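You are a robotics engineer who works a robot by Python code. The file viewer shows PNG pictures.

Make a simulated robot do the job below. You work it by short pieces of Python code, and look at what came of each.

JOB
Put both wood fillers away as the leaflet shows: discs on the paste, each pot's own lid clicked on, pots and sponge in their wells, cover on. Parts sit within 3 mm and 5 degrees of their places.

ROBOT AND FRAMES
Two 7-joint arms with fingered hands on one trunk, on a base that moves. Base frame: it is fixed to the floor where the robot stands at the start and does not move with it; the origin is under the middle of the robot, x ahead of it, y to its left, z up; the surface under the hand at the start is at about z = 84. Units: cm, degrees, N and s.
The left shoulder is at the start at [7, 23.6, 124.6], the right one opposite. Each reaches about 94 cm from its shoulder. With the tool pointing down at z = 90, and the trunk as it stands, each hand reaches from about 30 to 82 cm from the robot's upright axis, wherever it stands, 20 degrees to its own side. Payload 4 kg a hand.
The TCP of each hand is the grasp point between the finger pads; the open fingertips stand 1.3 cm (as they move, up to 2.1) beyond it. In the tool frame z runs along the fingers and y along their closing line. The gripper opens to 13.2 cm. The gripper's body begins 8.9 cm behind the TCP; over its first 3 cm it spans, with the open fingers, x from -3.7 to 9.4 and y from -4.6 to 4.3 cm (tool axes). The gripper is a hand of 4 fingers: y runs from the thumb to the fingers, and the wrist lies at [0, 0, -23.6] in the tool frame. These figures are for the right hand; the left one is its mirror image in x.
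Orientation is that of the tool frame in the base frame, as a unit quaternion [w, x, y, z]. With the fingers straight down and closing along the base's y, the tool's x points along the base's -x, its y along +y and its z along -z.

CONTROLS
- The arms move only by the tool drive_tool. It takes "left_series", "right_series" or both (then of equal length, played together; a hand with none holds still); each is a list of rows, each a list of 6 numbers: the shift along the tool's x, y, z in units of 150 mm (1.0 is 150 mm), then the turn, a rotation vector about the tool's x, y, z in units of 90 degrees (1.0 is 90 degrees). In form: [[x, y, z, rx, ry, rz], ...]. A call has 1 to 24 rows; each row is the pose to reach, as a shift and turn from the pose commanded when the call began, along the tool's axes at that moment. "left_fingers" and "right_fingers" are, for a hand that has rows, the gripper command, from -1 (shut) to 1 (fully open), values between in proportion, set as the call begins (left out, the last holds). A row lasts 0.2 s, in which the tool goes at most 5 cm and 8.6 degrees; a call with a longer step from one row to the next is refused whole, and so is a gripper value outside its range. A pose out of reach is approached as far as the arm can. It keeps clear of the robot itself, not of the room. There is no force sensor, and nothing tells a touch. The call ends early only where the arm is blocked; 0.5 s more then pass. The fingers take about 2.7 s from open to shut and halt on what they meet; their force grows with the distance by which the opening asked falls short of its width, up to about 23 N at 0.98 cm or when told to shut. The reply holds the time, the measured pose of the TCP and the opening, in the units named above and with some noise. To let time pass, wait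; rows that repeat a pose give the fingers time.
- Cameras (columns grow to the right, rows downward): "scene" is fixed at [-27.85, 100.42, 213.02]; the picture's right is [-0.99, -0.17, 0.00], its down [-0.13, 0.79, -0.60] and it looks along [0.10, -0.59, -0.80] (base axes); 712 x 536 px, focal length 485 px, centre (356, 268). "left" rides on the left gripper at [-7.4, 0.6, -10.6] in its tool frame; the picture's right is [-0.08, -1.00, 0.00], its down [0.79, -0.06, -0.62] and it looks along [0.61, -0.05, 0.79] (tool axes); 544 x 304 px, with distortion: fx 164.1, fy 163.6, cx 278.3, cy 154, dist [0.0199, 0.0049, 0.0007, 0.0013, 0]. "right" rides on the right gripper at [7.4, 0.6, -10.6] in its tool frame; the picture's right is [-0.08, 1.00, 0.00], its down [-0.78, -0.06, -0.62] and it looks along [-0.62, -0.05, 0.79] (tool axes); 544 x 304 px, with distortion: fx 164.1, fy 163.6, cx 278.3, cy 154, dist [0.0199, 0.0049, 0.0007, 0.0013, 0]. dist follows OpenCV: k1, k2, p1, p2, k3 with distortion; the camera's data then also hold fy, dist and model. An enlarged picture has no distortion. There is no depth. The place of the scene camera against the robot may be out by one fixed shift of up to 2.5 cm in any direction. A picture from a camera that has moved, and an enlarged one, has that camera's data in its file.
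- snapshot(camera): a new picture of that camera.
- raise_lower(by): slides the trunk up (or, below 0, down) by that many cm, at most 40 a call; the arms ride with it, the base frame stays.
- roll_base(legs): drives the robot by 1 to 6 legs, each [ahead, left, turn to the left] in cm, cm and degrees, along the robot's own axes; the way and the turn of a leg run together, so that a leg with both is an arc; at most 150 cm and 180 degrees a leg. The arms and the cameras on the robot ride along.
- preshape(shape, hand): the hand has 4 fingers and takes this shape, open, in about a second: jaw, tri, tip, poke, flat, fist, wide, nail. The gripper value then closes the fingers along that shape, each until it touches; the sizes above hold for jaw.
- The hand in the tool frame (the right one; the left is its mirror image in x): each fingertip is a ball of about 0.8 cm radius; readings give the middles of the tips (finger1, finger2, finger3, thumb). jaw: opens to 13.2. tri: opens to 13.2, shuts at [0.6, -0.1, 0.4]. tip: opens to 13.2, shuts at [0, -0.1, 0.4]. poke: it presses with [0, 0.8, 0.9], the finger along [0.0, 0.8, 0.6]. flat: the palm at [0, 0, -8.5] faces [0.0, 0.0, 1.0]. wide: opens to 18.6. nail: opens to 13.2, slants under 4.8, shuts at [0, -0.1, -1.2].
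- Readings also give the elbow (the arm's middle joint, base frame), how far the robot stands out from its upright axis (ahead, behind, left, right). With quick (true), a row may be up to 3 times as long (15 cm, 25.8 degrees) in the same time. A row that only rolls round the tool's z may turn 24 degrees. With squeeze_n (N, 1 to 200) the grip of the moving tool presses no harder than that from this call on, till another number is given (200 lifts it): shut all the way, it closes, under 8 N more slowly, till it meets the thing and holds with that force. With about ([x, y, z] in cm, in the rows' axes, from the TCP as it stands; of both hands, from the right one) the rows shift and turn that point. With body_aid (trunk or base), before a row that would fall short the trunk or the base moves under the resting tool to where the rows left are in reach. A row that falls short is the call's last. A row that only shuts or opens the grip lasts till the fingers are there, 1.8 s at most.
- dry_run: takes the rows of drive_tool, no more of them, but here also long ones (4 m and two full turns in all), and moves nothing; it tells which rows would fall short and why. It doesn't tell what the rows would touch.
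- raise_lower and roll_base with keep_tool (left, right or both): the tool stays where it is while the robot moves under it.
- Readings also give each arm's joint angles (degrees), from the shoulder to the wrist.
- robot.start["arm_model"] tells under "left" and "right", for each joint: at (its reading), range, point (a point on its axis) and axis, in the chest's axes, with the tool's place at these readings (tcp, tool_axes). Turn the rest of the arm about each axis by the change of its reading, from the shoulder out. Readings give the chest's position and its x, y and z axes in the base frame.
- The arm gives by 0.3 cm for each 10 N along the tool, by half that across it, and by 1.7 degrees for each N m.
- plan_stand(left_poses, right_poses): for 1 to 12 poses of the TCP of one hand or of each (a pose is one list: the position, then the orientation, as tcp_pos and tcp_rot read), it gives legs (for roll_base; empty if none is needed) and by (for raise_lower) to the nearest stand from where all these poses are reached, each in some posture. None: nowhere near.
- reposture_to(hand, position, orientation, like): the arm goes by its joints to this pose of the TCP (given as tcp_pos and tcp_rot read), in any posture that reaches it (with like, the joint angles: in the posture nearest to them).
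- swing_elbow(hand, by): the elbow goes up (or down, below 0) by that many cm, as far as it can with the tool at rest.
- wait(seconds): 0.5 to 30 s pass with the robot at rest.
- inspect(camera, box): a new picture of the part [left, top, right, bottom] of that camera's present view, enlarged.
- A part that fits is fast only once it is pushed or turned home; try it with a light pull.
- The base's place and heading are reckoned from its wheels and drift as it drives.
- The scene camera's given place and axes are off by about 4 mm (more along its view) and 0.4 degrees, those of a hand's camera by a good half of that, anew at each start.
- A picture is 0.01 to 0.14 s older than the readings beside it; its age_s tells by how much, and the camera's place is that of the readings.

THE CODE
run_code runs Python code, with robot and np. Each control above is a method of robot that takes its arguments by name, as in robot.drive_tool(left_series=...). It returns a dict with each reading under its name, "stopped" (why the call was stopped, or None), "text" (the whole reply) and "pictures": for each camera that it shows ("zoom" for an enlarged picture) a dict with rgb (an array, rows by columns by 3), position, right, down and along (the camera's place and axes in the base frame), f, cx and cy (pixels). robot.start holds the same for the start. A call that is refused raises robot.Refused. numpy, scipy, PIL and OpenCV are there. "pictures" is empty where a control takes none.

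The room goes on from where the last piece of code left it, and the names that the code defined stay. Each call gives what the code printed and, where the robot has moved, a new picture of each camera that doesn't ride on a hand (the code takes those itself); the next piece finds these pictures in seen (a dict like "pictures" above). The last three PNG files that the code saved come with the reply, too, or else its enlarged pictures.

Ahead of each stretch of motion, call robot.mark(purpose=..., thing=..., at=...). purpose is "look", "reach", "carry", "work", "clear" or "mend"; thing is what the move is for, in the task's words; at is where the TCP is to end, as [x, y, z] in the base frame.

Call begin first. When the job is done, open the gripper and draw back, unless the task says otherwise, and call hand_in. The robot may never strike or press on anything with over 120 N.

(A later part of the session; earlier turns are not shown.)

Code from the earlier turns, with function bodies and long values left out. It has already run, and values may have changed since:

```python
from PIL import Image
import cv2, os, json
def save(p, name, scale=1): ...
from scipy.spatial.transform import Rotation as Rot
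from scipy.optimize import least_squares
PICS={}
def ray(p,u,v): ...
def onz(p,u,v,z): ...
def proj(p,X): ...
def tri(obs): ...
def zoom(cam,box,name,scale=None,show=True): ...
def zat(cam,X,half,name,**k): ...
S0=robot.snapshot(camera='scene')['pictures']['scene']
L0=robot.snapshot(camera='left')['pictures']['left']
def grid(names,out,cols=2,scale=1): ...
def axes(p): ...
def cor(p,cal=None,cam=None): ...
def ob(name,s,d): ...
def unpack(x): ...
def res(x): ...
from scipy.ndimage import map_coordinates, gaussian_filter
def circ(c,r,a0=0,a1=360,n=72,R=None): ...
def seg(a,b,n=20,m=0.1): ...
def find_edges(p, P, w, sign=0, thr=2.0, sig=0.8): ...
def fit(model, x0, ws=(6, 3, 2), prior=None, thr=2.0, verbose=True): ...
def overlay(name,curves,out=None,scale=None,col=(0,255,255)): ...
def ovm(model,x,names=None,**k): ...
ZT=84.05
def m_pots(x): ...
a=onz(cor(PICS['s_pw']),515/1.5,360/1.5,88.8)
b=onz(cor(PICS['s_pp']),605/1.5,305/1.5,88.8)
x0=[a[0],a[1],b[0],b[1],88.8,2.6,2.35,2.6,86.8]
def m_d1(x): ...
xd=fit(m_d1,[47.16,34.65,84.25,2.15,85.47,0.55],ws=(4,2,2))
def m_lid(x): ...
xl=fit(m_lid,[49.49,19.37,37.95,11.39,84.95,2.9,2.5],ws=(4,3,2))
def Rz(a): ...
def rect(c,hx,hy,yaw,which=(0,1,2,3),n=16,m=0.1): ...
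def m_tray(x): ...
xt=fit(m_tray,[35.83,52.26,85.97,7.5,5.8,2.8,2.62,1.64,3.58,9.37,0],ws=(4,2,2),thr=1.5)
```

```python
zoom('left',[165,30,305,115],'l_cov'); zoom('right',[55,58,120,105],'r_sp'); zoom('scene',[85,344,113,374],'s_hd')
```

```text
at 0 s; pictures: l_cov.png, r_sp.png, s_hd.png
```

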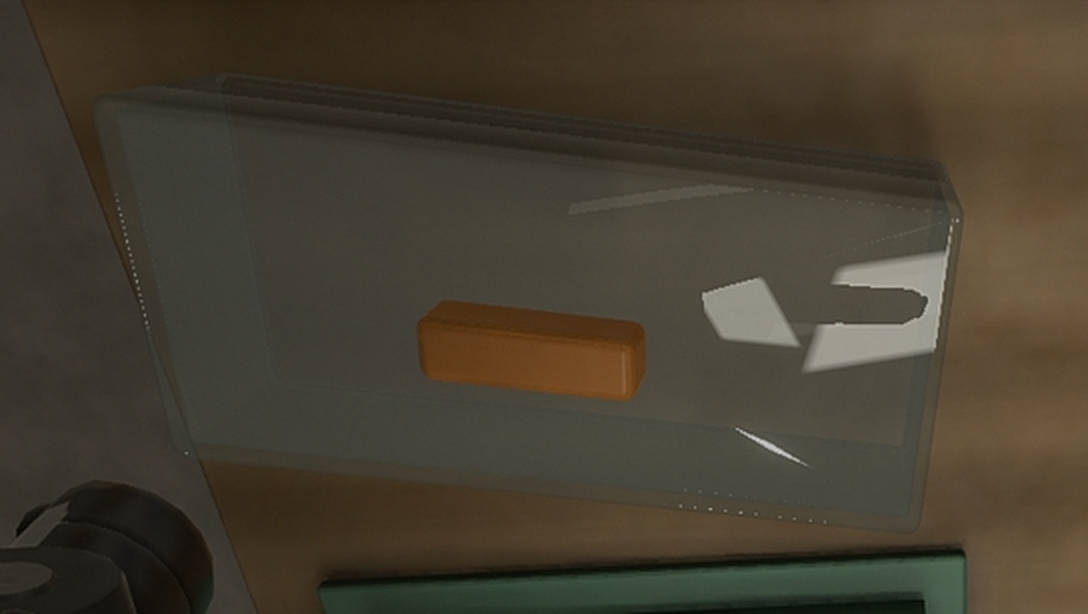

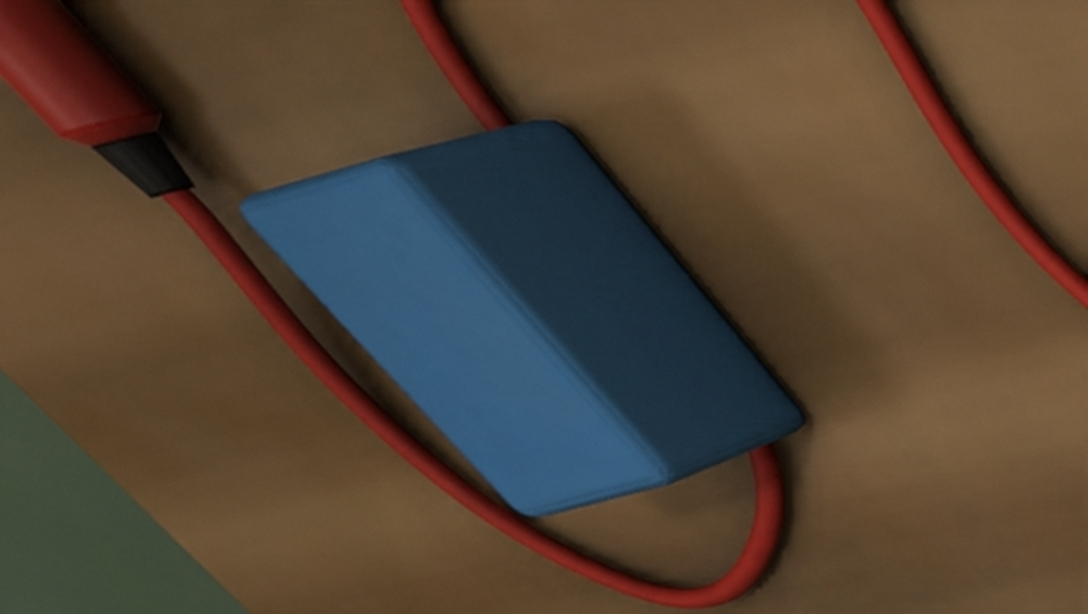

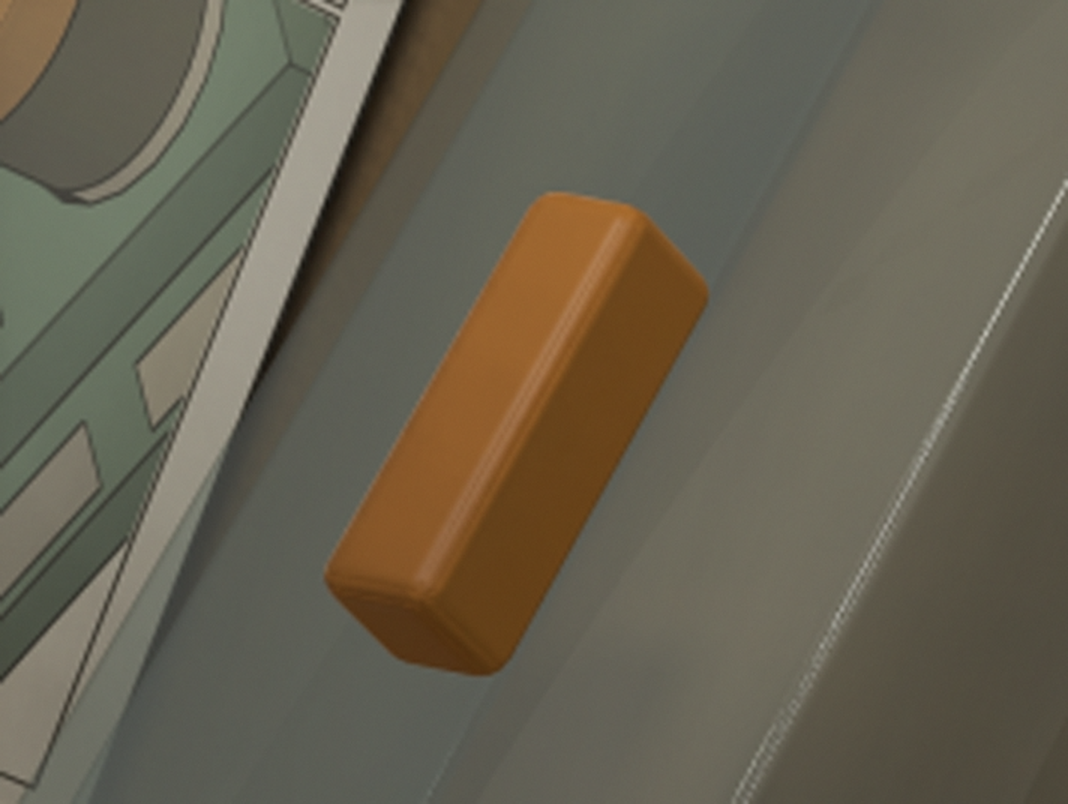

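```python
def T(*a):
    return tri([(cor(PICS[n]),u/(1.5 if n[0]=='s' else 2),v/(1.5 if n[0]=='s' else 2)) for n,u,v in a])
def Z(n,u,v,z):
    s=1.5 if n[0]=='s' else 2
    return onz(cor(PICS[n]),u/s,v/s,z)
print('cover top', T(('s_cov',757,102),('l_cov',918,530)),T(('s_cov',535,62),('l_cov',962,210)),T(('s_cov',205,637),('l_cov',95,100)),T(('s_cov',453,688),('l_cov',180,456)))
print('cover bot',[Z('s_cov',*a,ZT) for a in((836,206),(540,773),(305,724))],[Z('l_cov',*a,ZT) for a in((942,163),(222,72))])
print('handle',T(('s_hd',640,207),('l_cov',634,401)),T(('s_hd',540,190),('l_cov',636,346)),T(('s_hd',325,578),('l_cov',416,320)),T(('s_hd',430,598),('l_cov',424,379)))
print('sponge',T(('s_sp',683,238),('r_sp',238,205)),T(('s_sp',378,232),('r_sp',528,520)),T(('s_sp',343,357),('r_sp',668,482)),T(('s_sp',648,365),('r_sp',392,158)),T(('s_sp',692,499),('r_sp',558,118)),T(('s_sp',390,496),('r_sp',808,424)))
print('table edge',[Z('s_tray',*a,ZT) for a in((968,10),(780,790))], onz(cor(S0,cam='scene'),186,418,ZT),onz(cor(S0,cam='scene'),245,148,ZT))
AM=robot.start['arm_model']
def fk(h,q):
    m=AM[h]; Rm=np.eye(3); t=np.zeros(3); pts=[]
    for i in range(7):
        a=np.array(m['axis'][i]); p=np.array(m['point'][i]); pts.append(Rm@p+t)
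        Ri=Rot.from_rotvec(a/np.linalg.norm(a)*np.radians(q[i]-m['at'][i])).as_matrix()
        t=Rm@(p-Ri@p)+t; Rm=Rm@Ri
    return Rm@np.array(m['tcp'])+t, Rm@np.array(m['tool_axes']).T, np.array(pts)
RD=np.diag([-1.,1,-1])
def Rtool(yaw): return Rz(yaw)@RD
def quat(R):
    x,y,z,w=Rot.from_matrix(R).as_quat(); return [float(w),float(x),float(y),float(z)]
def qR(q): return Rot.from_quat([q[1],q[2],q[3],q[0]]).as_matrix()
def ik(h,P,R,base=(0,0,0),cz=124.45,q0=None,n=6):
    Rb=Rz(base[2]); Pc=Rb.T@(np.array(P)-[base[0],base[1],0])-[0.39,0.13,cz]; Rc=Rb.T@R
    rg=np.array(AM[h]['range']); best=None; rs=np.random.RandomState(0)
    for k in range(n):
        s=np.array(q0 if q0 is not None else AM[h]['at'],float) if k==0 else rs.uniform(rg[:,0],rg[:,1])
        def r(q):
            p,Rr,_=fk(h,q); mg=np.minimum(q-rg[:,0],rg[:,1]-q)
            return np.concatenate([p-Pc,30*Rot.from_matrix(Rr@Rc.T).as_rotvec(),0.01*np.maximum(0,25-mg)])
        so=least_squares(r,np.clip(s,rg[:,0]+.01,rg[:,1]-.01),bounds=(rg[:,0],rg[:,1]),max_nfev=60)
        e=np.linalg.norm(so.fun[:6]); mg=np.minimum(so.x-rg[:,0],rg[:,1]-so.x).min()
        el=Rb@(fk(h,so.x)[2][3]+[0.39,0.13,cz])+[base[0],base[1],0]
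        if best is None or so.cost<best[0]-1e-4: best=(so.cost,round(e,2),round(mg),so.x.round(),el)
    return best[1:]
TR=xt.copy()
WW=np.array([*TR[:2],0])+Rz(TR[3])@[0,-TR[4],0]; WP=np.array([*TR[:2],0])+Rz(TR[3])@[0,TR[4],0]; print(WW,WP)
for nm,P in dict(pw=(32.4,35.35,88),pp=(34.1,22.9,88),ww=(*WW[:2],89),wp=(*WP[:2],89),d1=(47.2,34.6,85.5),lw=(49.5,19.4,85.4),lp=(38,11.4,85.4)).items():
    for yaw in(0,-40,40): print(nm,yaw,ik('left',P,Rtool(yaw),n=1))
```

```text
cover top (array([45.18, 44.38, 90.73]), [np.float64(0.03380025409469002), np.float64(0.03380025409468726)]) (array([52.76, 44.17, 90.64]), [np.float64(0.02182106256948871), np.float64(0.02182106256950056)]) (array([53.36, 63.51, 90.56]), [np.float64(0.02719260279582372), np.float64(0.027192602795853244)]) (array([45.55, 63.74, 90.55]), [np.float64(0.022200761711604258), np.float64(0.022200761711590866)])
cover bot [array([45.03, 44.53, 84.05]), array([45.67, 63.83, 84.05]), array([53.35, 63.58, 84.05])] [array([52.91, 44.27, 84.05]), array([53.48, 63.42, 84.05])]
handle (array([48.57, 51.54, 92.87]), [np.float64(0.027261748780291657), np.float64(0.027261748780298054)]) (array([49.79, 51.49, 92.81]), [np.float64(0.0562502597155977), np.float64(0.056250259715592894)]) (array([49.91, 56.36, 92.83]), [np.float64(0.03718861320437141), np.float64(0.03718861320436888)]) (array([48.65, 56.37, 92.84]), [np.float64(0.018491901478372673), np.float64(0.018491901478374432)])
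sponge (array([ 45.18, -34.47,  87.24]), [np.float64(0.11341642286217322), np.float64(0.11341642286217124)]) (array([ 50.01, -33.81,  87.23]), [np.float64(0.11694962740281103), np.float64(0.11694962740281763)]) (array([ 49.62, -31.08,  87.14]), [np.float64(0.1784302488738207), np.float64(0.17843024887382297)]) (array([ 44.76, -31.57,  87.25]), [np.float64(0.1611913974467503), np.float64(0.16119139744674604)]) (array([ 44.78, -31.83,  84.22]), [np.float64(0.1421514173374604), np.float64(0.14215141733745892)]) (array([ 49.68, -31.33,  84.01]), [np.float64(0.16629640441107182), np.float64(0.16629640441108637)])
table edge [array([26.63, 36.74, 84.05]), array([23.11, 62.75, 84.05])] [23.55 62.71 84.05] [ 40.8  -44.98  84.05]
[36.56 46.53  0.  ] [35.07 58.02  0.  ]
pw 0 (np.float64(0.0), 7, array([ -39.,  113.,   16.,  137.,  -60.,   -6., -123.]), array([ 18.4 ,  55.08, 133.84]))
pw -40 (np.float64(0.01), 6, array([ -35.,  124.,    5.,  138.,  -47.,   -4., -162.]), array([ 20.68,  52.23, 138.7 ]))
pw 40 (np.float64(0.0), 7, array([-39., 113.,  16., 137., -60.,  -6., -83.]), array([ 18.39,  55.08, 133.84]))
pp 0 (np.float64(0.01), 5, array([-59., 139.,  37., 139., -52.,  -6., -95.]), array([ 31.57,  44.93, 136.81]))
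pp -40 (np.float64(0.01), 5, array([ -59.,  139.,   37.,  139.,  -52.,   -6., -135.]), array([ 31.57,  44.93, 136.81]))
pp 40 (np.float64(0.01), 5, array([-59., 139.,  37., 139., -52.,  -6., -55.]), array([ 31.56,  44.93, 136.81]))
ww 0 (np.float64(0.0), 24, array([ -21.,  110.,   -4.,  120.,  -59.,    4., -146.]), array([ 13.99,  56.13, 134.55]))
ww -40 (np.float64(0.01), 0, array([ -33.,  145.,  -23.,  123.,  -13.,   12., -172.]), array([ 24.6 ,  44.2 , 146.34]))
ww 40 (np.float64(0.0), 24, array([ -20.,  110.,   -4.,  120.,  -59.,    4., -106.]), array([ 13.99,  56.13, 134.55]))
wp 0 (np.float64(0.0), 18, array([ -21.,  127.,  -29.,  108.,  -30.,   19., -154.]), array([ 16.58,  52.11, 141.95]))
wp -40 (np.float64(2.65), 0, array([ -44.,  147.,  -41.,  105.,   11.,   24., -172.]), array([ 27.96,  44.07, 143.28]))
wp 40 (np.float64(0.0), 28, array([  -4.,  110.,  -26.,  106.,  -56.,   12., -125.]), array([ 10.52,  56.58, 134.88]))
d1 0 (np.float64(0.01), 8, array([ -58.,  135.,   26.,  110.,  -46.,    8., -125.]), array([ 29.95,  47.21, 135.69]))
d1 -40 (np.float64(0.01), 9, array([ -56.,  138.,   21.,  111.,  -41.,   10., -162.]), array([ 30.64,  45.66, 137.31]))
d1 40 (np.float64(0.01), 8, array([-58., 135.,  26., 110., -46.,   8., -85.]), array([ 29.95,  47.21, 135.69]))
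lw 0 (np.float64(2.13), 0, array([ -66.,  147.,   42.,  111.,  -49.,    7., -107.]), array([ 35.54,  40.61, 134.84]))
lw -40 (np.float64(2.13), 0, array([ -66.,  147.,   42.,  111.,  -49.,    7., -147.]), array([ 35.54,  40.61, 134.84]))
lw 40 (np.float64(2.12), 0, array([-66., 147.,  42., 111., -49.,   7., -67.]), array([ 35.54,  40.61, 134.84]))
lp 0 (np.float64(4.74), 0, array([-66., 147.,  47., 131., -49.,  -3., -90.]), array([ 35.56,  40.44, 135.07]))
lp -40 (np.float64(4.74), 0, array([ -66.,  147.,   47.,  131.,  -49.,   -3., -130.]), array([ 35.56,  40.44, 135.07]))
lp 40 (np.float64(4.74), 0, array([-66., 147.,  47., 131., -49.,  -3., -50.]), array([ 35.56,  40.44, 135.07]))
at 0 s; pictures: none, as the robot has not moved
```

```python
from scipy.spatial.transform import Slerp
from scipy.interpolate import PchipInterpolator
ST={k:v for k,v in robot.start.items() if k not in('pictures','text')}
def upd(r,show=None):
    for k,v in r.items():
        if k not in('pictures','text'): ST[k]=v
    if r.get('stopped'): print('STOPPED:',r['stopped'])
    if show: rep(show)
    return r
def pose(h): return np.array(ST[h+'_tcp_pos'],float), qR(ST[h+'_tcp_rot'])
def rv(R,yaw=0): return np.degrees(Rot.from_matrix(R@Rtool(yaw).T).as_rotvec())
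def rep(h):
    P,R=pose(h); yaw=np.degrees(np.arctan2(-R[0,1],R[1,1]))
    print('t',ST['t'],h,P,'yaw %.2f'%yaw,'tilt',rv(R,yaw)[:2],'gap',ST[h+'_finger_gap'],'q',ST[h+'_joint angles'],'el',ST[h+'_elbow'],'chest',ST['chest position'])
    print('   tips',ST[h+'_fingertips'],ST[h+'_shape'])
def path(P0,R0,wps,v=4.0,w=7.5,nmin=2,ease=True):
    # wps: list of (P,R or None); smooth path through them, sampled in rows
    Ps=[np.array(P0,float)];Rs=[R0]
    for P,R in wps: Ps.append(np.array(P,float)); Rs.append(Rs[-1] if R is None else R)
    d=[max(np.linalg.norm(Ps[i+1]-Ps[i])/v,np.degrees(Rot.from_matrix(Rs[i+1]@Rs[i].T).magnitude())/w,1e-3) for i in range(len(Ps)-1)]
    s=np.concatenate([[0],np.cumsum(d)]); f=PchipInterpolator(s,np.array(Ps)); sl=Slerp(s,Rot.from_matrix(np.array(Rs)))
    n=max(nmin,int(np.ceil(s[-1])))
    while True:
        t=np.arange(1,n+1)/n
        if ease and n>2:
            a=min(0.45,2.0/n); vm=1/(1-a)
            t=np.where(t<a,vm*t*t/(2*a),np.where(t>1-a,1-vm*(1-t)**2/(2*a),vm*(t-a/2)))
        tt=np.clip(t*s[-1],0,s[-1]); PP=f(tt); RR=sl(tt).as_matrix()
        A=np.vstack([Ps[0],PP]); B=Rot.from_matrix(np.concatenate([[R0],RR]))
        if np.linalg.norm(np.diff(A,axis=0),axis=1).max()<=min(4.9,v*1.15) and np.degrees((B[1:]*B[:-1].inv()).magnitude()).max()<=8.4: return PP,RR
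        n+=1
def torows(P0,R0,PP,RR):
    return [[float(a) for a in np.concatenate([R0.T@(P-P0)/15,Rot.from_matrix(R0.T@R).as_rotvec()/(np.pi/2)])] for P,R in zip(PP,RR)]
def gv(gap): return float(np.clip(gap/13.2*2-1,-1,1))
def move(h,wps,gap=None,v=4.0,w=7.5,nmin=2,dry=False,show=True,**kw):
    P0,R0=pose(h); PP,RR=path(P0,R0,wps,v,w,nmin); rows=torows(P0,R0,PP,RR)
    if dry: 
        print(len(rows),robot.dry_run(**{h+'_series':rows[:24]})['text']); return
    assert len(rows)<=24,len(rows)
    a={h+'_series':rows}
    if gap is not None: a[h+'_fingers']=gv(gap)
    r=robot.drive_tool(**a,**kw); upd(r,h if show else None); return r
def dry(h,wps):
    P0,R0=pose(h); print(robot.dry_run(**{h+'_series':torows(P0,R0,[np.array(w[0],float) for w in wps],[w[1] for w in wps])})['text'])
R7=Rtool(7.4)
dry('left',[((32.4,35.35,97),R7),((32.4,35.35,88.5),R7),((34,40,94),R7),((*WW[:2],89.3),R7),((*WW[:2],97),R7),((34.1,22.9,97),R7),((34.1,22.9,88.5),R7),((34.1,30,98),R7),((*WP[:2],98),R7),((*WP[:2],89),R7),((47.2,34.6,97),R7),((47.2,34.6,85.5),R7)])
for cz in(124.45,134.45,144):
  for nm,P in dict(pw=(32.4,35.35,88),pp=(34.1,22.9,88),pp2=(34.1,22.9,98),ww=(*WW[:2],89),wp=(*WP[:2],89),d1=(47.2,34.6,85.5)).items():
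    print(cz,nm,ik('left',P,R7,cz=cz,n=1))
print(onz(cor(S0,cam='scene'),228,482,0),onz(cor(S0,cam='scene'),263,282,0))
```

```text
left hand would fall short: row 6 (row 6: joint 1, 4, 5 at its end (1 is at the shoulder); short by 2.5 cm and 0.0 degrees; another posture of the arm reaches the last pose; with body_aid the robot looks for a place from which the rows are in reach)
left fingertips at the last pose, as now bent (base frame): [[48.4, 42.1, 85.1], [46.1, 41.8, 85.1], [43.8, 41.5, 85.1], [48.0, 26.9, 85.2]]
124.45 pw (np.float64(0.0), 7, array([ -39.,  113.,   16.,  137.,  -60.,   -6., -116.]), array([ 18.4 ,  55.08, 133.84]))
124.45 pp (np.float64(0.01), 5, array([-59., 139.,  37., 139., -52.,  -6., -88.]), array([ 31.57,  44.93, 136.81]))
124.45 pp2 (np.float64(0.17), 0, array([-48., 130.,  52., 144., -67.,  12., -85.]), array([ 26.32,  48.35, 139.45]))
124.45 ww (np.float64(0.0), 24, array([ -21.,  110.,   -4.,  120.,  -59.,    4., -138.]), array([ 13.99,  56.13, 134.55]))
124.45 wp (np.float64(0.0), 23, array([ -18.,  123.,  -28.,  108.,  -36.,   18., -149.]), array([ 15.12,  53.24, 140.77]))
124.45 d1 (np.float64(0.01), 8, array([ -58.,  135.,   26.,  110.,  -46.,    8., -117.]), array([ 29.95,  47.21, 135.69]))
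134.45 pw (np.float64(0.01), 6, array([ -60.,  127.,   10.,  128.,  -34.,  -14., -118.]), array([ 27.11,  50.79, 142.53]))
134.45 pp (np.float64(2.22), 0, array([-66., 147.,  21., 131., -32., -14., -96.]), array([ 35.31,  41.41, 144.1 ]))
134.45 pp2 (np.float64(0.01), 5, array([-59., 139.,  37., 139., -52.,  -6., -88.]), array([ 31.57,  44.93, 146.81]))
134.45 ww (np.float64(0.0), 17, array([ -49.,  120.,   -0.,  113.,  -34.,    0., -135.]), array([ 22.05,  53.57, 143.6 ]))
134.45 wp (np.float64(0.0), 24, array([ -42.,  118.,  -17.,  100.,  -26.,   12., -148.]), array([ 19.71,  54.44, 144.27]))
134.45 d1 (np.float64(1.85), 0, array([ -66.,  147.,   11.,  106.,  -22.,    5., -112.]), array([ 35.09,  41.88, 143.83]))
144 pw (np.float64(5.77), 0, array([ -66.,  133.,    0.,  122.,  -15.,  -13., -123.]), array([ 29.68,  49.04, 150.9 ]))
144 pp (np.float64(9.82), 0, array([ -66.,  147.,   10.,  128.,  -17.,  -13., -105.]), array([ 35.07,  41.93, 153.36]))
144 pp2 (np.float64(1.91), 0, array([-66., 147.,  22., 132., -33., -14., -95.]), array([ 35.32,  41.37, 153.67]))
144 ww (np.float64(2.82), 0, array([ -66.,  125.,   -0.,  107.,  -18.,   -2., -134.]), array([ 26.59,  51.78, 149.52]))
144 wp (np.float64(1.62), 0, array([ -66.,  115.,   -1.,   92.,  -20.,    7., -149.]), array([ 21.51,  55.  , 147.24]))
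144 d1 (np.float64(10.36), 0, array([ -66.,  147.,    3.,  108.,  -12.,    1., -113.]), array([ 34.92,  42.21, 153.25]))
[30.91 60.61  0.  ] [ 44.44 -37.93   0.  ]
at 0 s; pictures: scene
```

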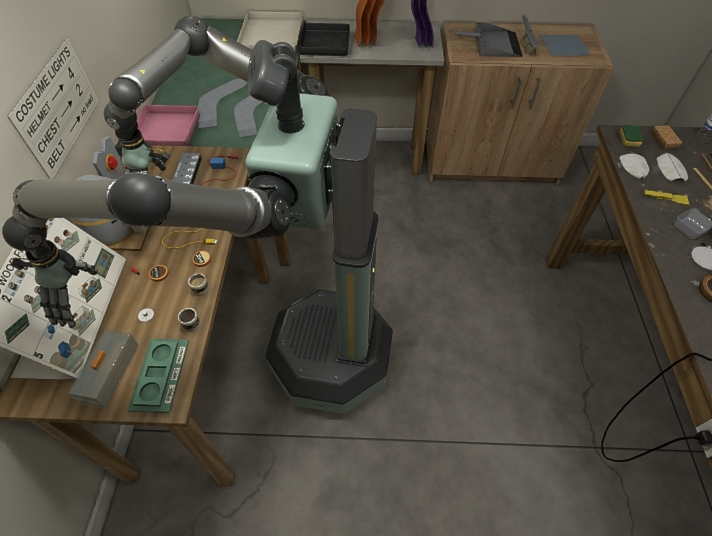

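```python
import time
t0=time.time()
TG=dict(pw=(32.4,35.35,88),pp=(34.1,22.9,88),pp2=(34.1,22.9,98),ww=(*WW[:2],89),wp=(*WP[:2],89),wp2=(*WP[:2],98),d1=(47.2,34.6,85.5),lw=(49.5,19.4,85.4),lp=(38,11.4,85.4),cov=(49.2,54,92))
for cz in(124.45,138):
  for nm,P in TG.items():
    print(cz,nm,ik('left',P,R7,cz=cz,q0=[80,40,80,110,70,20,-80],n=1))
print(time.time()-t0)
TG2=dict(TG,d2=(68,-24,85.5),sp=(47.3,-32.7,87))
for base,cz in(((0,27,20),124.45),((0,27,20),136),((0,35,7),130)):
  for nm,P in TG2.items():
    print(base,cz,nm,ik('right',P,R7,base=base,cz=cz,n=1))
```

```text
124.45 pw (np.float64(0.01), 6, array([ 120.,  -15.,  136.,  138.,   44.,   -4., -101.]), array([ 37.62,  16.42, 139.63]))
124.45 pp (np.float64(4.39), 0, array([125., -23., 147., 139.,  46.,  -5., -90.]), array([ 35.25,  11.43, 141.04]))
124.45 pp2 (np.float64(4.51), 0, array([146., -23., 147., 144.,  42.,  14., -92.]), array([ 27.14,  11.42, 150.33]))
124.45 ww (np.float64(0.0), 21, array([ 116.,   -2.,  125.,  121.,   49.,    7., -106.]), array([ 39.02,  24.58, 138.25]))
124.45 wp (np.float64(0.0), 25, array([ 108.,   12.,  114.,  105.,   59.,   11., -108.]), array([ 39.1 ,  33.27, 133.95]))
124.45 wp2 (np.float64(0.0), 25, array([ 121.,    9.,  108.,  109.,   59.,   22., -111.]), array([ 36.58,  31.54, 141.12]))
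124.45 d1 (np.float64(0.01), 4, array([111., -19., 134., 110.,  49.,   7., -78.]), array([ 38.99,  13.98, 134.62]))
124.45 lw (np.float64(5.06), 0, array([115., -23., 147., 102.,  48.,  14., -64.]), array([ 37.65,  11.44, 135.99]))
124.45 lp (np.float64(12.43), 0, array([117., -23., 147., 127.,  56.,  -3., -83.]), array([ 37.26,  11.44, 136.97]))
124.45 cov (np.float64(0.0), 25, array([110.,   5., 120.,  88.,  59.,  22., -86.]), array([ 39.67,  29.32, 135.19]))
138 pw (np.float64(0.01), 6, array([ 93., -17., 136., 123.,  48., -20., -89.]), array([ 40.87,  15.25, 137.55]))
138 pp (np.float64(4.33), 0, array([ 99., -23., 147., 123.,  45., -18., -81.]), array([ 39.62,  11.46, 140.63]))
138 pp2 (np.float64(4.4), 0, array([117., -23., 147., 136.,  46., -10., -89.]), array([ 37.13,  11.44, 150.83]))
138 ww (np.float64(0.0), 19, array([ 90.,  -4., 125., 107.,  56., -10., -93.]), array([ 41.8 ,  23.86, 136.3 ]))
138 wp (np.float64(0.0), 25, array([ 87.,  14., 122.,  92.,  59.,  -3., -98.]), array([ 39.94,  34.43, 135.06]))
138 wp2 (np.float64(0.0), 25, array([ 102.,   13.,  117.,  102.,   59.,    5., -106.]), array([ 39.81,  33.89, 143.5 ]))
138 d1 (np.float64(0.0), 5, array([ 89., -18., 132.,  95.,  48.,  -4., -68.]), array([ 40.66,  14.71, 135.78]))
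138 lw (np.float64(3.51), 0, array([ 95., -23., 147.,  89.,  40.,   6., -58.]), array([ 39.72,  11.46, 138.54]))
138 lp (np.float64(11.53), 0, array([ 93., -23., 147., 104.,  51.,  -8., -70.]), array([ 39.71,  11.46, 137.29]))
138 cov (np.float64(0.0), 25, array([ 91.,   7., 122.,  77.,  59.,   8., -78.]), array([ 41.12,  30.52, 137.22]))
2.2477495670318604
(0, 27, 20) 124.45 pw (np.float64(0.0), 16, array([ 108.,    9., -118.,  128.,  -60.,   -1.,  127.]), array([ 47.09,  15.96, 133.71]))
(0, 27, 20) 124.45 pp (np.float64(0.01), 1, array([ 109.,   31., -125.,  143.,  -62.,   -9.,  117.]), array([ 48.18,   2.52, 132.81]))
(0, 27, 20) 124.45 pp2 (np.float64(1.71), 0, array([104.,  39., -94., 144., -84.,  13., 118.]), array([ 47.69,  -1.42, 131.53]))
(0, 27, 20) 124.45 ww (np.float64(0.0), 21, array([ 107.,   -2., -116.,  104.,  -60.,   11.,  117.]), array([ 44.66,  22.5 , 133.4 ]))
(0, 27, 20) 124.45 wp (np.float64(0.01), 3, array([ 104.,  -20., -115.,   78.,  -64.,   19.,  112.]), array([ 38.9 ,  31.41, 130.78]))
(0, 27, 20) 124.45 wp2 (np.float64(0.01), 4, array([ 117.,  -19., -113.,   82.,  -62.,   30.,  115.]), array([ 37.16,  30.  , 138.17]))
(0, 27, 20) 124.45 d1 (np.float64(0.0), 24, array([ 104.,   19., -123.,  107.,  -60.,    5.,   98.]), array([ 48.82,   9.97, 130.79]))
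(0, 27, 20) 124.45 lw (np.float64(0.0), 20, array([ 105.,   46., -125.,  118.,  -64.,   -2.,   82.]), array([ 46.68,  -5.67, 129.42]))
(0, 27, 20) 124.45 lp (np.float64(0.01), 2, array([ 104.,   63., -127.,  142.,  -69.,  -15.,   87.]), array([ 41.77, -14.6 , 126.96]))
(0, 27, 20) 124.45 cov (np.float64(0.0), 12, array([ 107.,  -11., -122.,   69.,  -62.,   28.,   95.]), array([ 42.01,  27.15, 132.69]))
(0, 27, 20) 124.45 d2 (np.float64(0.0), 15, array([  95.,   64., -126.,   43.,  -69.,   24.,   -5.]), array([ 41.35, -15.25, 124.22]))
(0, 27, 20) 124.45 sp (np.float64(0.0), 25, array([ 38., 108., -71.,  87., -59.,  16.,  -2.]), array([ 22.48, -26.13, 131.23]))
(0, 27, 20) 136 pw (np.float64(0.0), 24, array([  89.,    8., -123.,  116.,  -60.,  -15.,  116.]), array([ 48.11,  16.67, 133.55]))
(0, 27, 20) 136 pp (np.float64(0.0), 15, array([  85.,   33., -124.,  129.,  -62.,  -25.,  104.]), array([ 48.88,   2.05, 131.82]))
(0, 27, 20) 136 pp2 (np.float64(0.01), 3, array([ 105.,   31., -125.,  141.,  -63.,  -11.,  116.]), array([ 48.58,   2.68, 142.62]))
(0, 27, 20) 136 ww (np.float64(0.0), 20, array([  89.,   -3., -119.,   93.,  -61.,   -2.,  109.]), array([ 45.39,  23.51, 134.09]))
(0, 27, 20) 136 wp (np.float64(0.01), 1, array([  84.,  -22., -116.,   65.,  -66.,    5.,  101.]), array([ 38.51,  32.21, 131.6 ]))
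(0, 27, 20) 136 wp2 (np.float64(0.01), 3, array([ 100.,  -20., -115.,   75.,  -64.,   16.,  110.]), array([ 39.1 ,  31.69, 140.06]))
(0, 27, 20) 136 d1 (np.float64(0.0), 25, array([  85.,   19., -120.,   95.,  -59.,   -7.,   88.]), array([ 49.06,  10.65, 131.63]))
(0, 27, 20) 136 lw (np.float64(0.0), 25, array([  83.,   44., -119.,  106.,  -59.,  -13.,   72.]), array([ 47.15,  -4.6 , 131.43]))
(0, 27, 20) 136 lp (np.float64(0.0), 17, array([  76.,   61., -118.,  127.,  -60.,  -29.,   73.]), array([ 41.83, -13.77, 129.8 ]))
(0, 27, 20) 136 cov (np.float64(0.01), 10, array([  90.,  -13., -122.,   57.,  -62.,   17.,   87.]), array([ 42.21,  28.48, 134.61]))
(0, 27, 20) 136 d2 (np.float64(0.0), 24, array([  72.,   54., -123.,   26.,  -54.,   35.,   -0.]), array([ 43.45, -10.45, 127.3 ]))
(0, 27, 20) 136 sp (np.float64(0.0), 25, array([  84.,   97., -122.,   76.,  -53.,    9.,   -6.]), array([ 24.72, -26.18, 134.48]))
(0, 35, 7) 130 pw (np.float64(0.0), 19, array([  99.,    8., -122.,  125.,  -59.,   -9.,  111.]), array([ 44.39,  14.42, 133.95]))
(0, 35, 7) 130 pp (np.float64(0.0), 9, array([  98.,   34., -125.,  135.,  -63.,  -16.,   95.]), array([ 41.95,  -0.93, 132.31]))
(0, 35, 7) 130 pp2 (np.float64(0.01), 0, array([ 118.,   34., -124.,  144.,  -61.,    1.,  102.]), array([ 39.15,  -1.44, 142.8 ]))
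(0, 35, 7) 130 ww (np.float64(0.0), 18, array([  98.,   -5., -117.,  103.,  -62.,    2.,  107.]), array([ 43.  ,  22.42, 133.7 ]))
(0, 35, 7) 130 wp (np.float64(0.01), 0, array([  95.,  -23., -114.,   80.,  -65.,    9.,  104.]), array([ 38.57,  32.04, 131.42]))
(0, 35, 7) 130 wp2 (np.float64(0.01), 2, array([ 110.,  -21., -110.,   87.,  -63.,   20.,  109.]), array([ 37.5 ,  31.19, 139.78]))
(0, 35, 7) 130 d1 (np.float64(0.0), 25, array([  95.,   14., -122.,  100.,  -59.,   -0.,   84.]), array([ 44.6 ,  10.52, 131.42]))
(0, 35, 7) 130 lw (np.float64(0.0), 24, array([  95.,   38., -123.,  107.,  -60.,   -4.,   66.]), array([ 40.87,  -3.43, 130.91]))
(0, 35, 7) 130 lp (np.float64(0.0), 15, array([  93.,   59., -124.,  129.,  -64.,  -18.,   64.]), array([ 33.21, -13.46, 129.31]))
(0, 35, 7) 130 cov (np.float64(0.01), 7, array([  99.,  -16., -120.,   67.,  -63.,   20.,   86.]), array([ 40.49,  28.51, 133.82]))
(0, 35, 7) 130 d2 (np.float64(2.4), 0, array([  78.,   37., -147.,   13.,  -45.,   54.,    7.]), array([ 39.46,  -3.76, 121.31]))
(0, 35, 7) 130 sp (np.float64(0.0), 20, array([  93.,   77., -123.,   56.,  -64.,   17.,  -18.]), array([ 24.05, -19.42, 128.79]))
at 0 s; pictures: none, as the robot has not moved
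```

```python
TG3=dict(pw=((32.4,35.35,88.5),7),pp=((34.1,22.9,88.5),7),pp2=((34.1,22.9,96),7),wp=((*WP[:2],89),30),wp2=((*WP[:2],97),30),lp=((38,11.4,85.4),7),lp2=((38,11.4,95),7),cov=((49.2,54,93),90),cov2=((49.2,54,99),90),d2=((68,-24,85.5),0),d22=((68,-24,95),0),sp=((47.3,-32.7,87),97))
Q0={}
t0=time.time(); out=[]
for S in((8,2),(10,5),(12,3),(8,6),(11,8)):
  for hd in(28,38):
    for cz in(124.45,131):
        b=np.array([*S,0])-Rz(hd)@[7,-23.6,0]; base=(b[0],b[1],hd); m={}
        for nm,(P,yaw) in TG3.items():
            e,mg,q,el=ik('right',P,Rtool(7),base=base,cz=cz,n=1,q0=Q0.get(nm)); m[nm]=mg if e<0.1 else -round(e,1)
        print(S,np.round(base,1),cz,{k:float(v) for k,v in m.items()})
print(time.time()-t0)
```

```text
(8, 2) [-9.3 19.6 28. ] 124.45 {'pw': 25.0, 'pp': 16.0, 'pp2': 13.0, 'wp': 0.0, 'wp2': 1.0, 'lp': 15.0, 'lp2': 9.0, 'cov': -0.2, 'cov2': -0.3, 'd2': 3.0, 'd22': -0.3, 'sp': 25.0}
(8, 2) [-9.3 19.6 28. ] 131 {'pw': 25.0, 'pp': 22.0, 'pp2': 16.0, 'wp': -0.4, 'wp2': 1.0, 'lp': 22.0, 'lp2': 13.0, 'cov': -0.6, 'cov2': -0.2, 'd2': 1.0, 'd22': 2.0, 'sp': 25.0}
(8, 2) [-12.   16.3  38. ] 124.45 {'pw': 23.0, 'pp': 16.0, 'pp2': 13.0, 'wp': 10.0, 'wp2': 11.0, 'lp': 13.0, 'lp2': 4.0, 'cov': -0.3, 'cov2': -0.5, 'd2': 5.0, 'd22': -0.5, 'sp': 25.0}
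(8, 2) [-12.   16.3  38. ] 131 {'pw': 24.0, 'pp': 21.0, 'pp2': 16.0, 'wp': 8.0, 'wp2': 11.0, 'lp': 21.0, 'lp2': 10.0, 'cov': -0.6, 'cov2': -0.3, 'd2': 5.0, 'd22': 2.0, 'sp': 25.0}
(10, 5) [-7.3 22.6 28. ] 124.45 {'pw': 25.0, 'pp': 10.0, 'pp2': 6.0, 'wp': 8.0, 'wp2': 8.0, 'lp': 10.0, 'lp2': 4.0, 'cov': 12.0, 'cov2': 12.0, 'd2': 9.0, 'd22': 0.0, 'sp': 25.0}
(10, 5) [-7.3 22.6 28. ] 131 {'pw': 25.0, 'pp': 16.0, 'pp2': 9.0, 'wp': 6.0, 'wp2': 8.0, 'lp': 17.0, 'lp2': 8.0, 'cov': 11.0, 'cov2': 12.0, 'd2': 6.0, 'd22': 7.0, 'sp': 25.0}
(10, 5) [-10.   19.3  38. ] 124.45 {'pw': 23.0, 'pp': 10.0, 'pp2': 6.0, 'wp': 17.0, 'wp2': 17.0, 'lp': 11.0, 'lp2': 0.0, 'cov': 17.0, 'cov2': 14.0, 'd2': 11.0, 'd22': -0.2, 'sp': 25.0}
(10, 5) [-10.   19.3  38. ] 131 {'pw': 24.0, 'pp': 16.0, 'pp2': 9.0, 'wp': 16.0, 'wp2': 17.0, 'lp': 17.0, 'lp2': 6.0, 'cov': 18.0, 'cov2': 17.0, 'd2': 11.0, 'd22': 8.0, 'sp': 25.0}
(12, 3) [-5.3 20.6 28. ] 124.45 {'pw': 25.0, 'pp': 9.0, 'pp2': 5.0, 'wp': 3.0, 'wp2': 4.0, 'lp': 8.0, 'lp2': 1.0, 'cov': 9.0, 'cov2': 8.0, 'd2': 15.0, 'd22': 1.0, 'sp': 25.0}
(12, 3) [-5.3 20.6 28. ] 131 {'pw': 25.0, 'pp': 15.0, 'pp2': 9.0, 'wp': 2.0, 'wp2': 3.0, 'lp': 15.0, 'lp2': 5.0, 'cov': 7.0, 'cov2': 9.0, 'd2': 24.0, 'd22': 10.0, 'sp': 25.0}
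(12, 3) [-8.  17.3 38. ] 124.45 {'pw': 24.0, 'pp': 9.0, 'pp2': 5.0, 'wp': 13.0, 'wp2': 13.0, 'lp': 8.0, 'lp2': 1.0, 'cov': 16.0, 'cov2': 13.0, 'd2': 13.0, 'd22': 0.0, 'sp': 25.0}
(12, 3) [-8.  17.3 38. ] 131 {'pw': 24.0, 'pp': 15.0, 'pp2': 9.0, 'wp': 12.0, 'wp2': 13.0, 'lp': 15.0, 'lp2': 5.0, 'cov': 17.0, 'cov2': 17.0, 'd2': 25.0, 'd22': 8.0, 'sp': 25.0}
(8, 6) [-9.3 23.6 28. ] 124.45 {'pw': 24.0, 'pp': 12.0, 'pp2': 8.0, 'wp': 10.0, 'wp2': 10.0, 'lp': 14.0, 'lp2': 6.0, 'cov': 13.0, 'cov2': 12.0, 'd2': -0.8, 'd22': -1.5, 'sp': 25.0}
(8, 6) [-9.3 23.6 28. ] 131 {'pw': 24.0, 'pp': 18.0, 'pp2': 11.0, 'wp': 8.0, 'wp2': 10.0, 'lp': 20.0, 'lp2': 11.0, 'cov': 11.0, 'cov2': 13.0, 'd2': -0.8, 'd22': -1.0, 'sp': 25.0}
(8, 6) [-12.   20.3  38. ] 124.45 {'pw': 23.0, 'pp': 12.0, 'pp2': 8.0, 'wp': 19.0, 'wp2': 20.0, 'lp': 10.0, 'lp2': 0.0, 'cov': 16.0, 'cov2': 12.0, 'd2': -0.4, 'd22': -1.6, 'sp': 25.0}
(8, 6) [-12.   20.3  38. ] 131 {'pw': 23.0, 'pp': 18.0, 'pp2': 11.0, 'wp': 18.0, 'wp2': 20.0, 'lp': 20.0, 'lp2': 6.0, 'cov': 17.0, 'cov2': 16.0, 'd2': 0.0, 'd22': -0.8, 'sp': 25.0}
(11, 8) [-6.3 25.6 28. ] 124.45 {'pw': 19.0, 'pp': 5.0, 'pp2': 1.0, 'wp': 13.0, 'wp2': 14.0, 'lp': 8.0, 'lp2': 1.0, 'cov': 20.0, 'cov2': 19.0, 'd2': 4.0, 'd22': -0.4, 'sp': 25.0}
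(11, 8) [-6.3 25.6 28. ] 131 {'pw': 24.0, 'pp': 12.0, 'pp2': 4.0, 'wp': 12.0, 'wp2': 13.0, 'lp': 15.0, 'lp2': 5.0, 'cov': 19.0, 'cov2': 20.0, 'd2': 3.0, 'd22': 2.0, 'sp': 25.0}
(11, 8) [-9.  22.3 38. ] 124.45 {'pw': 19.0, 'pp': 5.0, 'pp2': 1.0, 'wp': 22.0, 'wp2': 23.0, 'lp': 8.0, 'lp2': -1.4, 'cov': 19.0, 'cov2': 17.0, 'd2': 7.0, 'd22': -0.6, 'sp': 25.0}
(11, 8) [-9.  22.3 38. ] 131 {'pw': 23.0, 'pp': 12.0, 'pp2': 5.0, 'wp': 22.0, 'wp2': 22.0, 'lp': 15.0, 'lp2': 3.0, 'cov': 21.0, 'cov2': 19.0, 'd2': 10.0, 'd22': 3.0, 'sp': 25.0}
40.689274311065674
at 0 s; pictures: none, as the robot has not moved
```

```python
print('d2 far edge',Z('s_d2',400,378,84.25))
def segdist(a,b,c,d):
    s=np.linspace(0,1,40)[:,None]; A=a+(b-a)*s; B=c+(d-c)*np.linspace(0,1,200)[:,None]
    return np.linalg.norm(A[:,None]-B[None],axis=2).min()
SC=cor(S0,cam='scene')['position']
tcpL,RL,ptsL=fk('left',AM['left']['at'])
TG3['d2']=((67.3,-21.5,85.5),0);TG3['d22']=((67.3,-21.5,95),0)
for S,hd,cz in(((11,4.5),36,124.45),((11,4.5),36,130),((11,4.5),42,130),((10.5,5),32,130),((10.5,5),32,124.45)):
    b=np.array([*S,0])-Rz(hd)@[7,-23.6,0]; base=(b[0],b[1],hd)
    W=lambda p:Rz(hd)@(p+[0.39,0.13,cz])+b
    ch=[W(ptsL[1]),W(ptsL[3]),W(ptsL[4]),W(ptsL[5]),W(tcpL)]
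    print(np.round(base,1),cz,[[round(segdist(ch[i],ch[i+1],np.array([*w[:2],88]),SC)) for i in range(4)] for w in(WW,WP,np.array([49,54]))])
    m={}
    for nm,(P,yaw) in TG3.items():
        e,mg,q,el=ik('right',P,Rtool(90),base=base,cz=cz,n=1); m[nm]=mg if e<0.1 else -round(e,1)
    print('   ',{k:float(v) for k,v in m.items()})
print(robot.plan_stand(right_poses=[[*map(float,P)]+quat(Rtool(97)) for P,y in TG3.values()])['text'])
```

```text
d2 far edge [ 68.39 -23.54  84.25]
[-8.5 19.5 36. ] 124.45 [[23, 9, 10, 17], [25, 4, 4, 12], [29, 10, 10, 17]]
    {'pw': 24.0, 'pp': 9.0, 'pp2': 5.0, 'wp': 14.0, 'wp2': 15.0, 'lp': 9.0, 'lp2': 1.0, 'cov': 18.0, 'cov2': 15.0, 'd2': 14.0, 'd22': 0.0, 'sp': 25.0}
[-8.5 19.5 36. ] 130 [[22, 6, 7, 15], [24, 2, 2, 9], [27, 7, 7, 13]]
    {'pw': 24.0, 'pp': 14.0, 'pp2': 8.0, 'wp': 13.0, 'wp2': 14.0, 'lp': 15.0, 'lp2': 6.0, 'cov': 18.0, 'cov2': 17.0, 'd2': 23.0, 'd22': 7.0, 'sp': 25.0}
[-10.   17.4  42. ] 130 [[29, 9, 9, 16], [31, 7, 7, 12], [34, 13, 13, 18]]
    {'pw': 23.0, 'pp': 14.0, 'pp2': 8.0, 'wp': 19.0, 'wp2': 20.0, 'lp': 15.0, 'lp2': 3.0, 'cov': 18.0, 'cov2': 17.0, 'd2': 24.0, 'd22': 5.0, 'sp': 25.0}
[-7.9 21.3 32. ] 130 [[17, 4, 9, 16], [19, 0, 5, 10], [23, 5, 5, 12]]
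    {'pw': 24.0, 'pp': 14.0, 'pp2': 8.0, 'wp': 10.0, 'wp2': 12.0, 'lp': 15.0, 'lp2': 6.0, 'cov': 16.0, 'cov2': 17.0, 'd2': 22.0, 'd22': 8.0, 'sp': 25.0}
[-7.9 21.3 32. ] 124.45 [[19, 7, 11, 18], [20, 3, 5, 11], [25, 8, 8, 15]]
    {'pw': 24.0, 'pp': 9.0, 'pp2': 5.0, 'wp': 11.0, 'wp2': 12.0, 'lp': 10.0, 'lp2': 3.0, 'cov': 17.0, 'cov2': 16.0, 'd2': 14.0, 'd22': 0.0, 'sp': 25.0}
legs: [[7.5, 22.5, 0.0], [0.0, 0.0, 30.0]]
by: 20.0
at 0 s; pictures: scene
```

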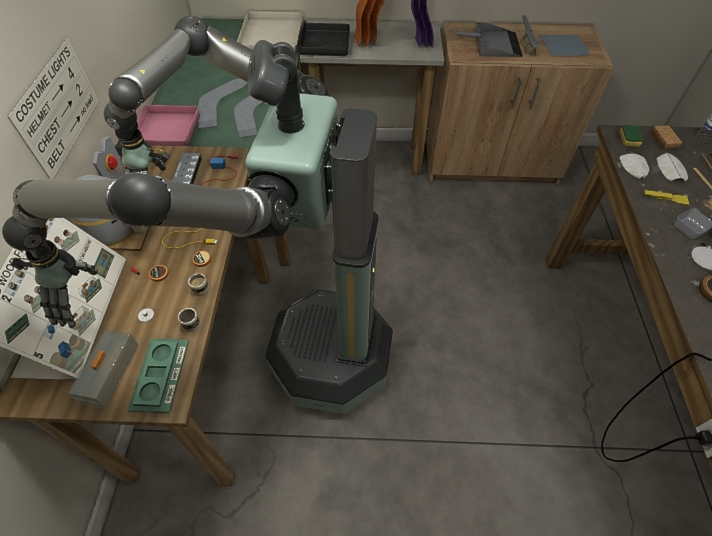

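```python
def arc(dx,dy,th):
    t=np.radians(th); V=np.array([[np.sin(t)/t,-(1-np.cos(t))/t],[(1-np.cos(t))/t,np.sin(t)/t]])
    a,l=np.linalg.solve(V,[dx,dy]); return [float(a),float(l),float(th)]
leg=arc(-10.4,16.8,44); print(leg)
robot.mark(purpose='reach',thing='walnut pot',at=[32.4,35.35,88.5])
r=upd(robot.roll_base(legs=[leg])); print(r['text'])
```

```text
[-3.4330604057273737, 19.95944746264508, 44.0]
t: 3.0
left_tcp_pos: [-4.98, 84.98, 111.68]
left_tcp_rot: [0.0, -0.361, 0.932, -0.001]
left_finger_gap: 13.19
left_shape: jaw
left_fingertips: [[-2.35, 7.47, 0.54], [-0.07, 7.39, 0.43], [2.35, 7.38, 0.43], [0.0, -7.65, 0.36]]
left_joint angles: [-20.5, 141.0, 8.5, 97.6, -60.8, 43.3, -146.8]
left_elbow: [-26.58, 63.57, 148.83]
right_tcp_pos: [20.74, 54.49, 111.5]
right_tcp_rot: [-0.001, -0.362, 0.932, -0.002]
right_finger_gap: 13.2
right_shape: jaw
right_fingertips: [[2.25, 7.4, 0.51], [-0.01, 7.46, 0.47], [-2.36, 7.36, 0.5], [-0.03, -7.46, 0.33]]
right_joint angles: [122.6, 0.7, -99.2, 86.1, -83.7, 33.0, 84.6]
right_elbow: [30.35, 26.49, 142.9]
trunk travel left (down, up): [-72.5, 21.5]
robot x, y, heading: [-10.59, 17.28, 42.7]
stands out: [59.8, 28.8, 54.5, 29.3]
chest position: [-10.42, 17.92, 124.54]
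chest axes: [[0.7388, 0.6739, -0.0034], [-0.674, 0.7388, -0.002], [0.0011, 0.0038, 1.0]]
at 3 s; pictures: scene
```

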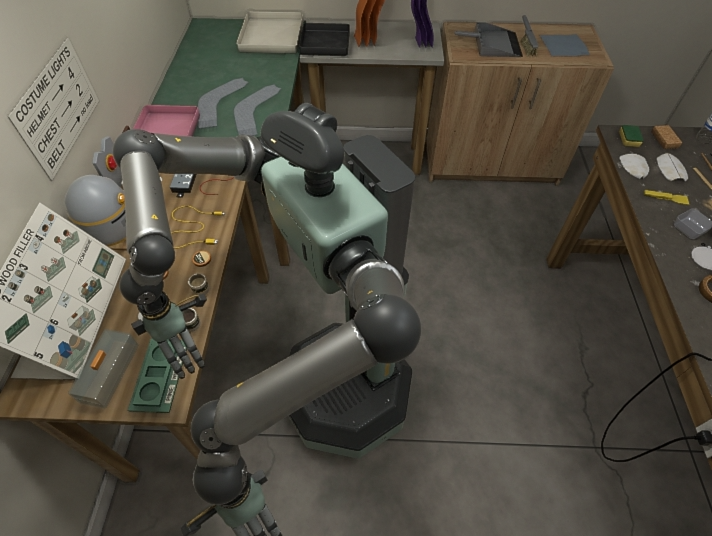

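```python
# rectify the leaflet from an enlarged scene picture
p=zoom('scene',[0,198,130,382],'s_leaf',show=False)
def sp(u,v):
    o,d=ray(S0,u,v); return proj(p,o+d*150)[0]
p1=zoom('scene',[0,200,128,296],'s_leaf1',show=False); p2=zoom('scene',[0,285,128,381],'s_leaf2',show=False)
for n in('s_leaf1','s_leaf2'):
    Image.fromarray(PICS[n]['rgb']).resize((1424,1072),Image.LANCZOS).rotate(-62,expand=True,resample=Image.BICUBIC).crop((200,150,1450,1600)).save(n+'.png')
R1=robot.snapshot(camera='right')['pictures']['right']; save(R1,'r.png',2)
```

```text
at 3 s; pictures: s_leaf1.png, s_leaf2.png, r.png
```

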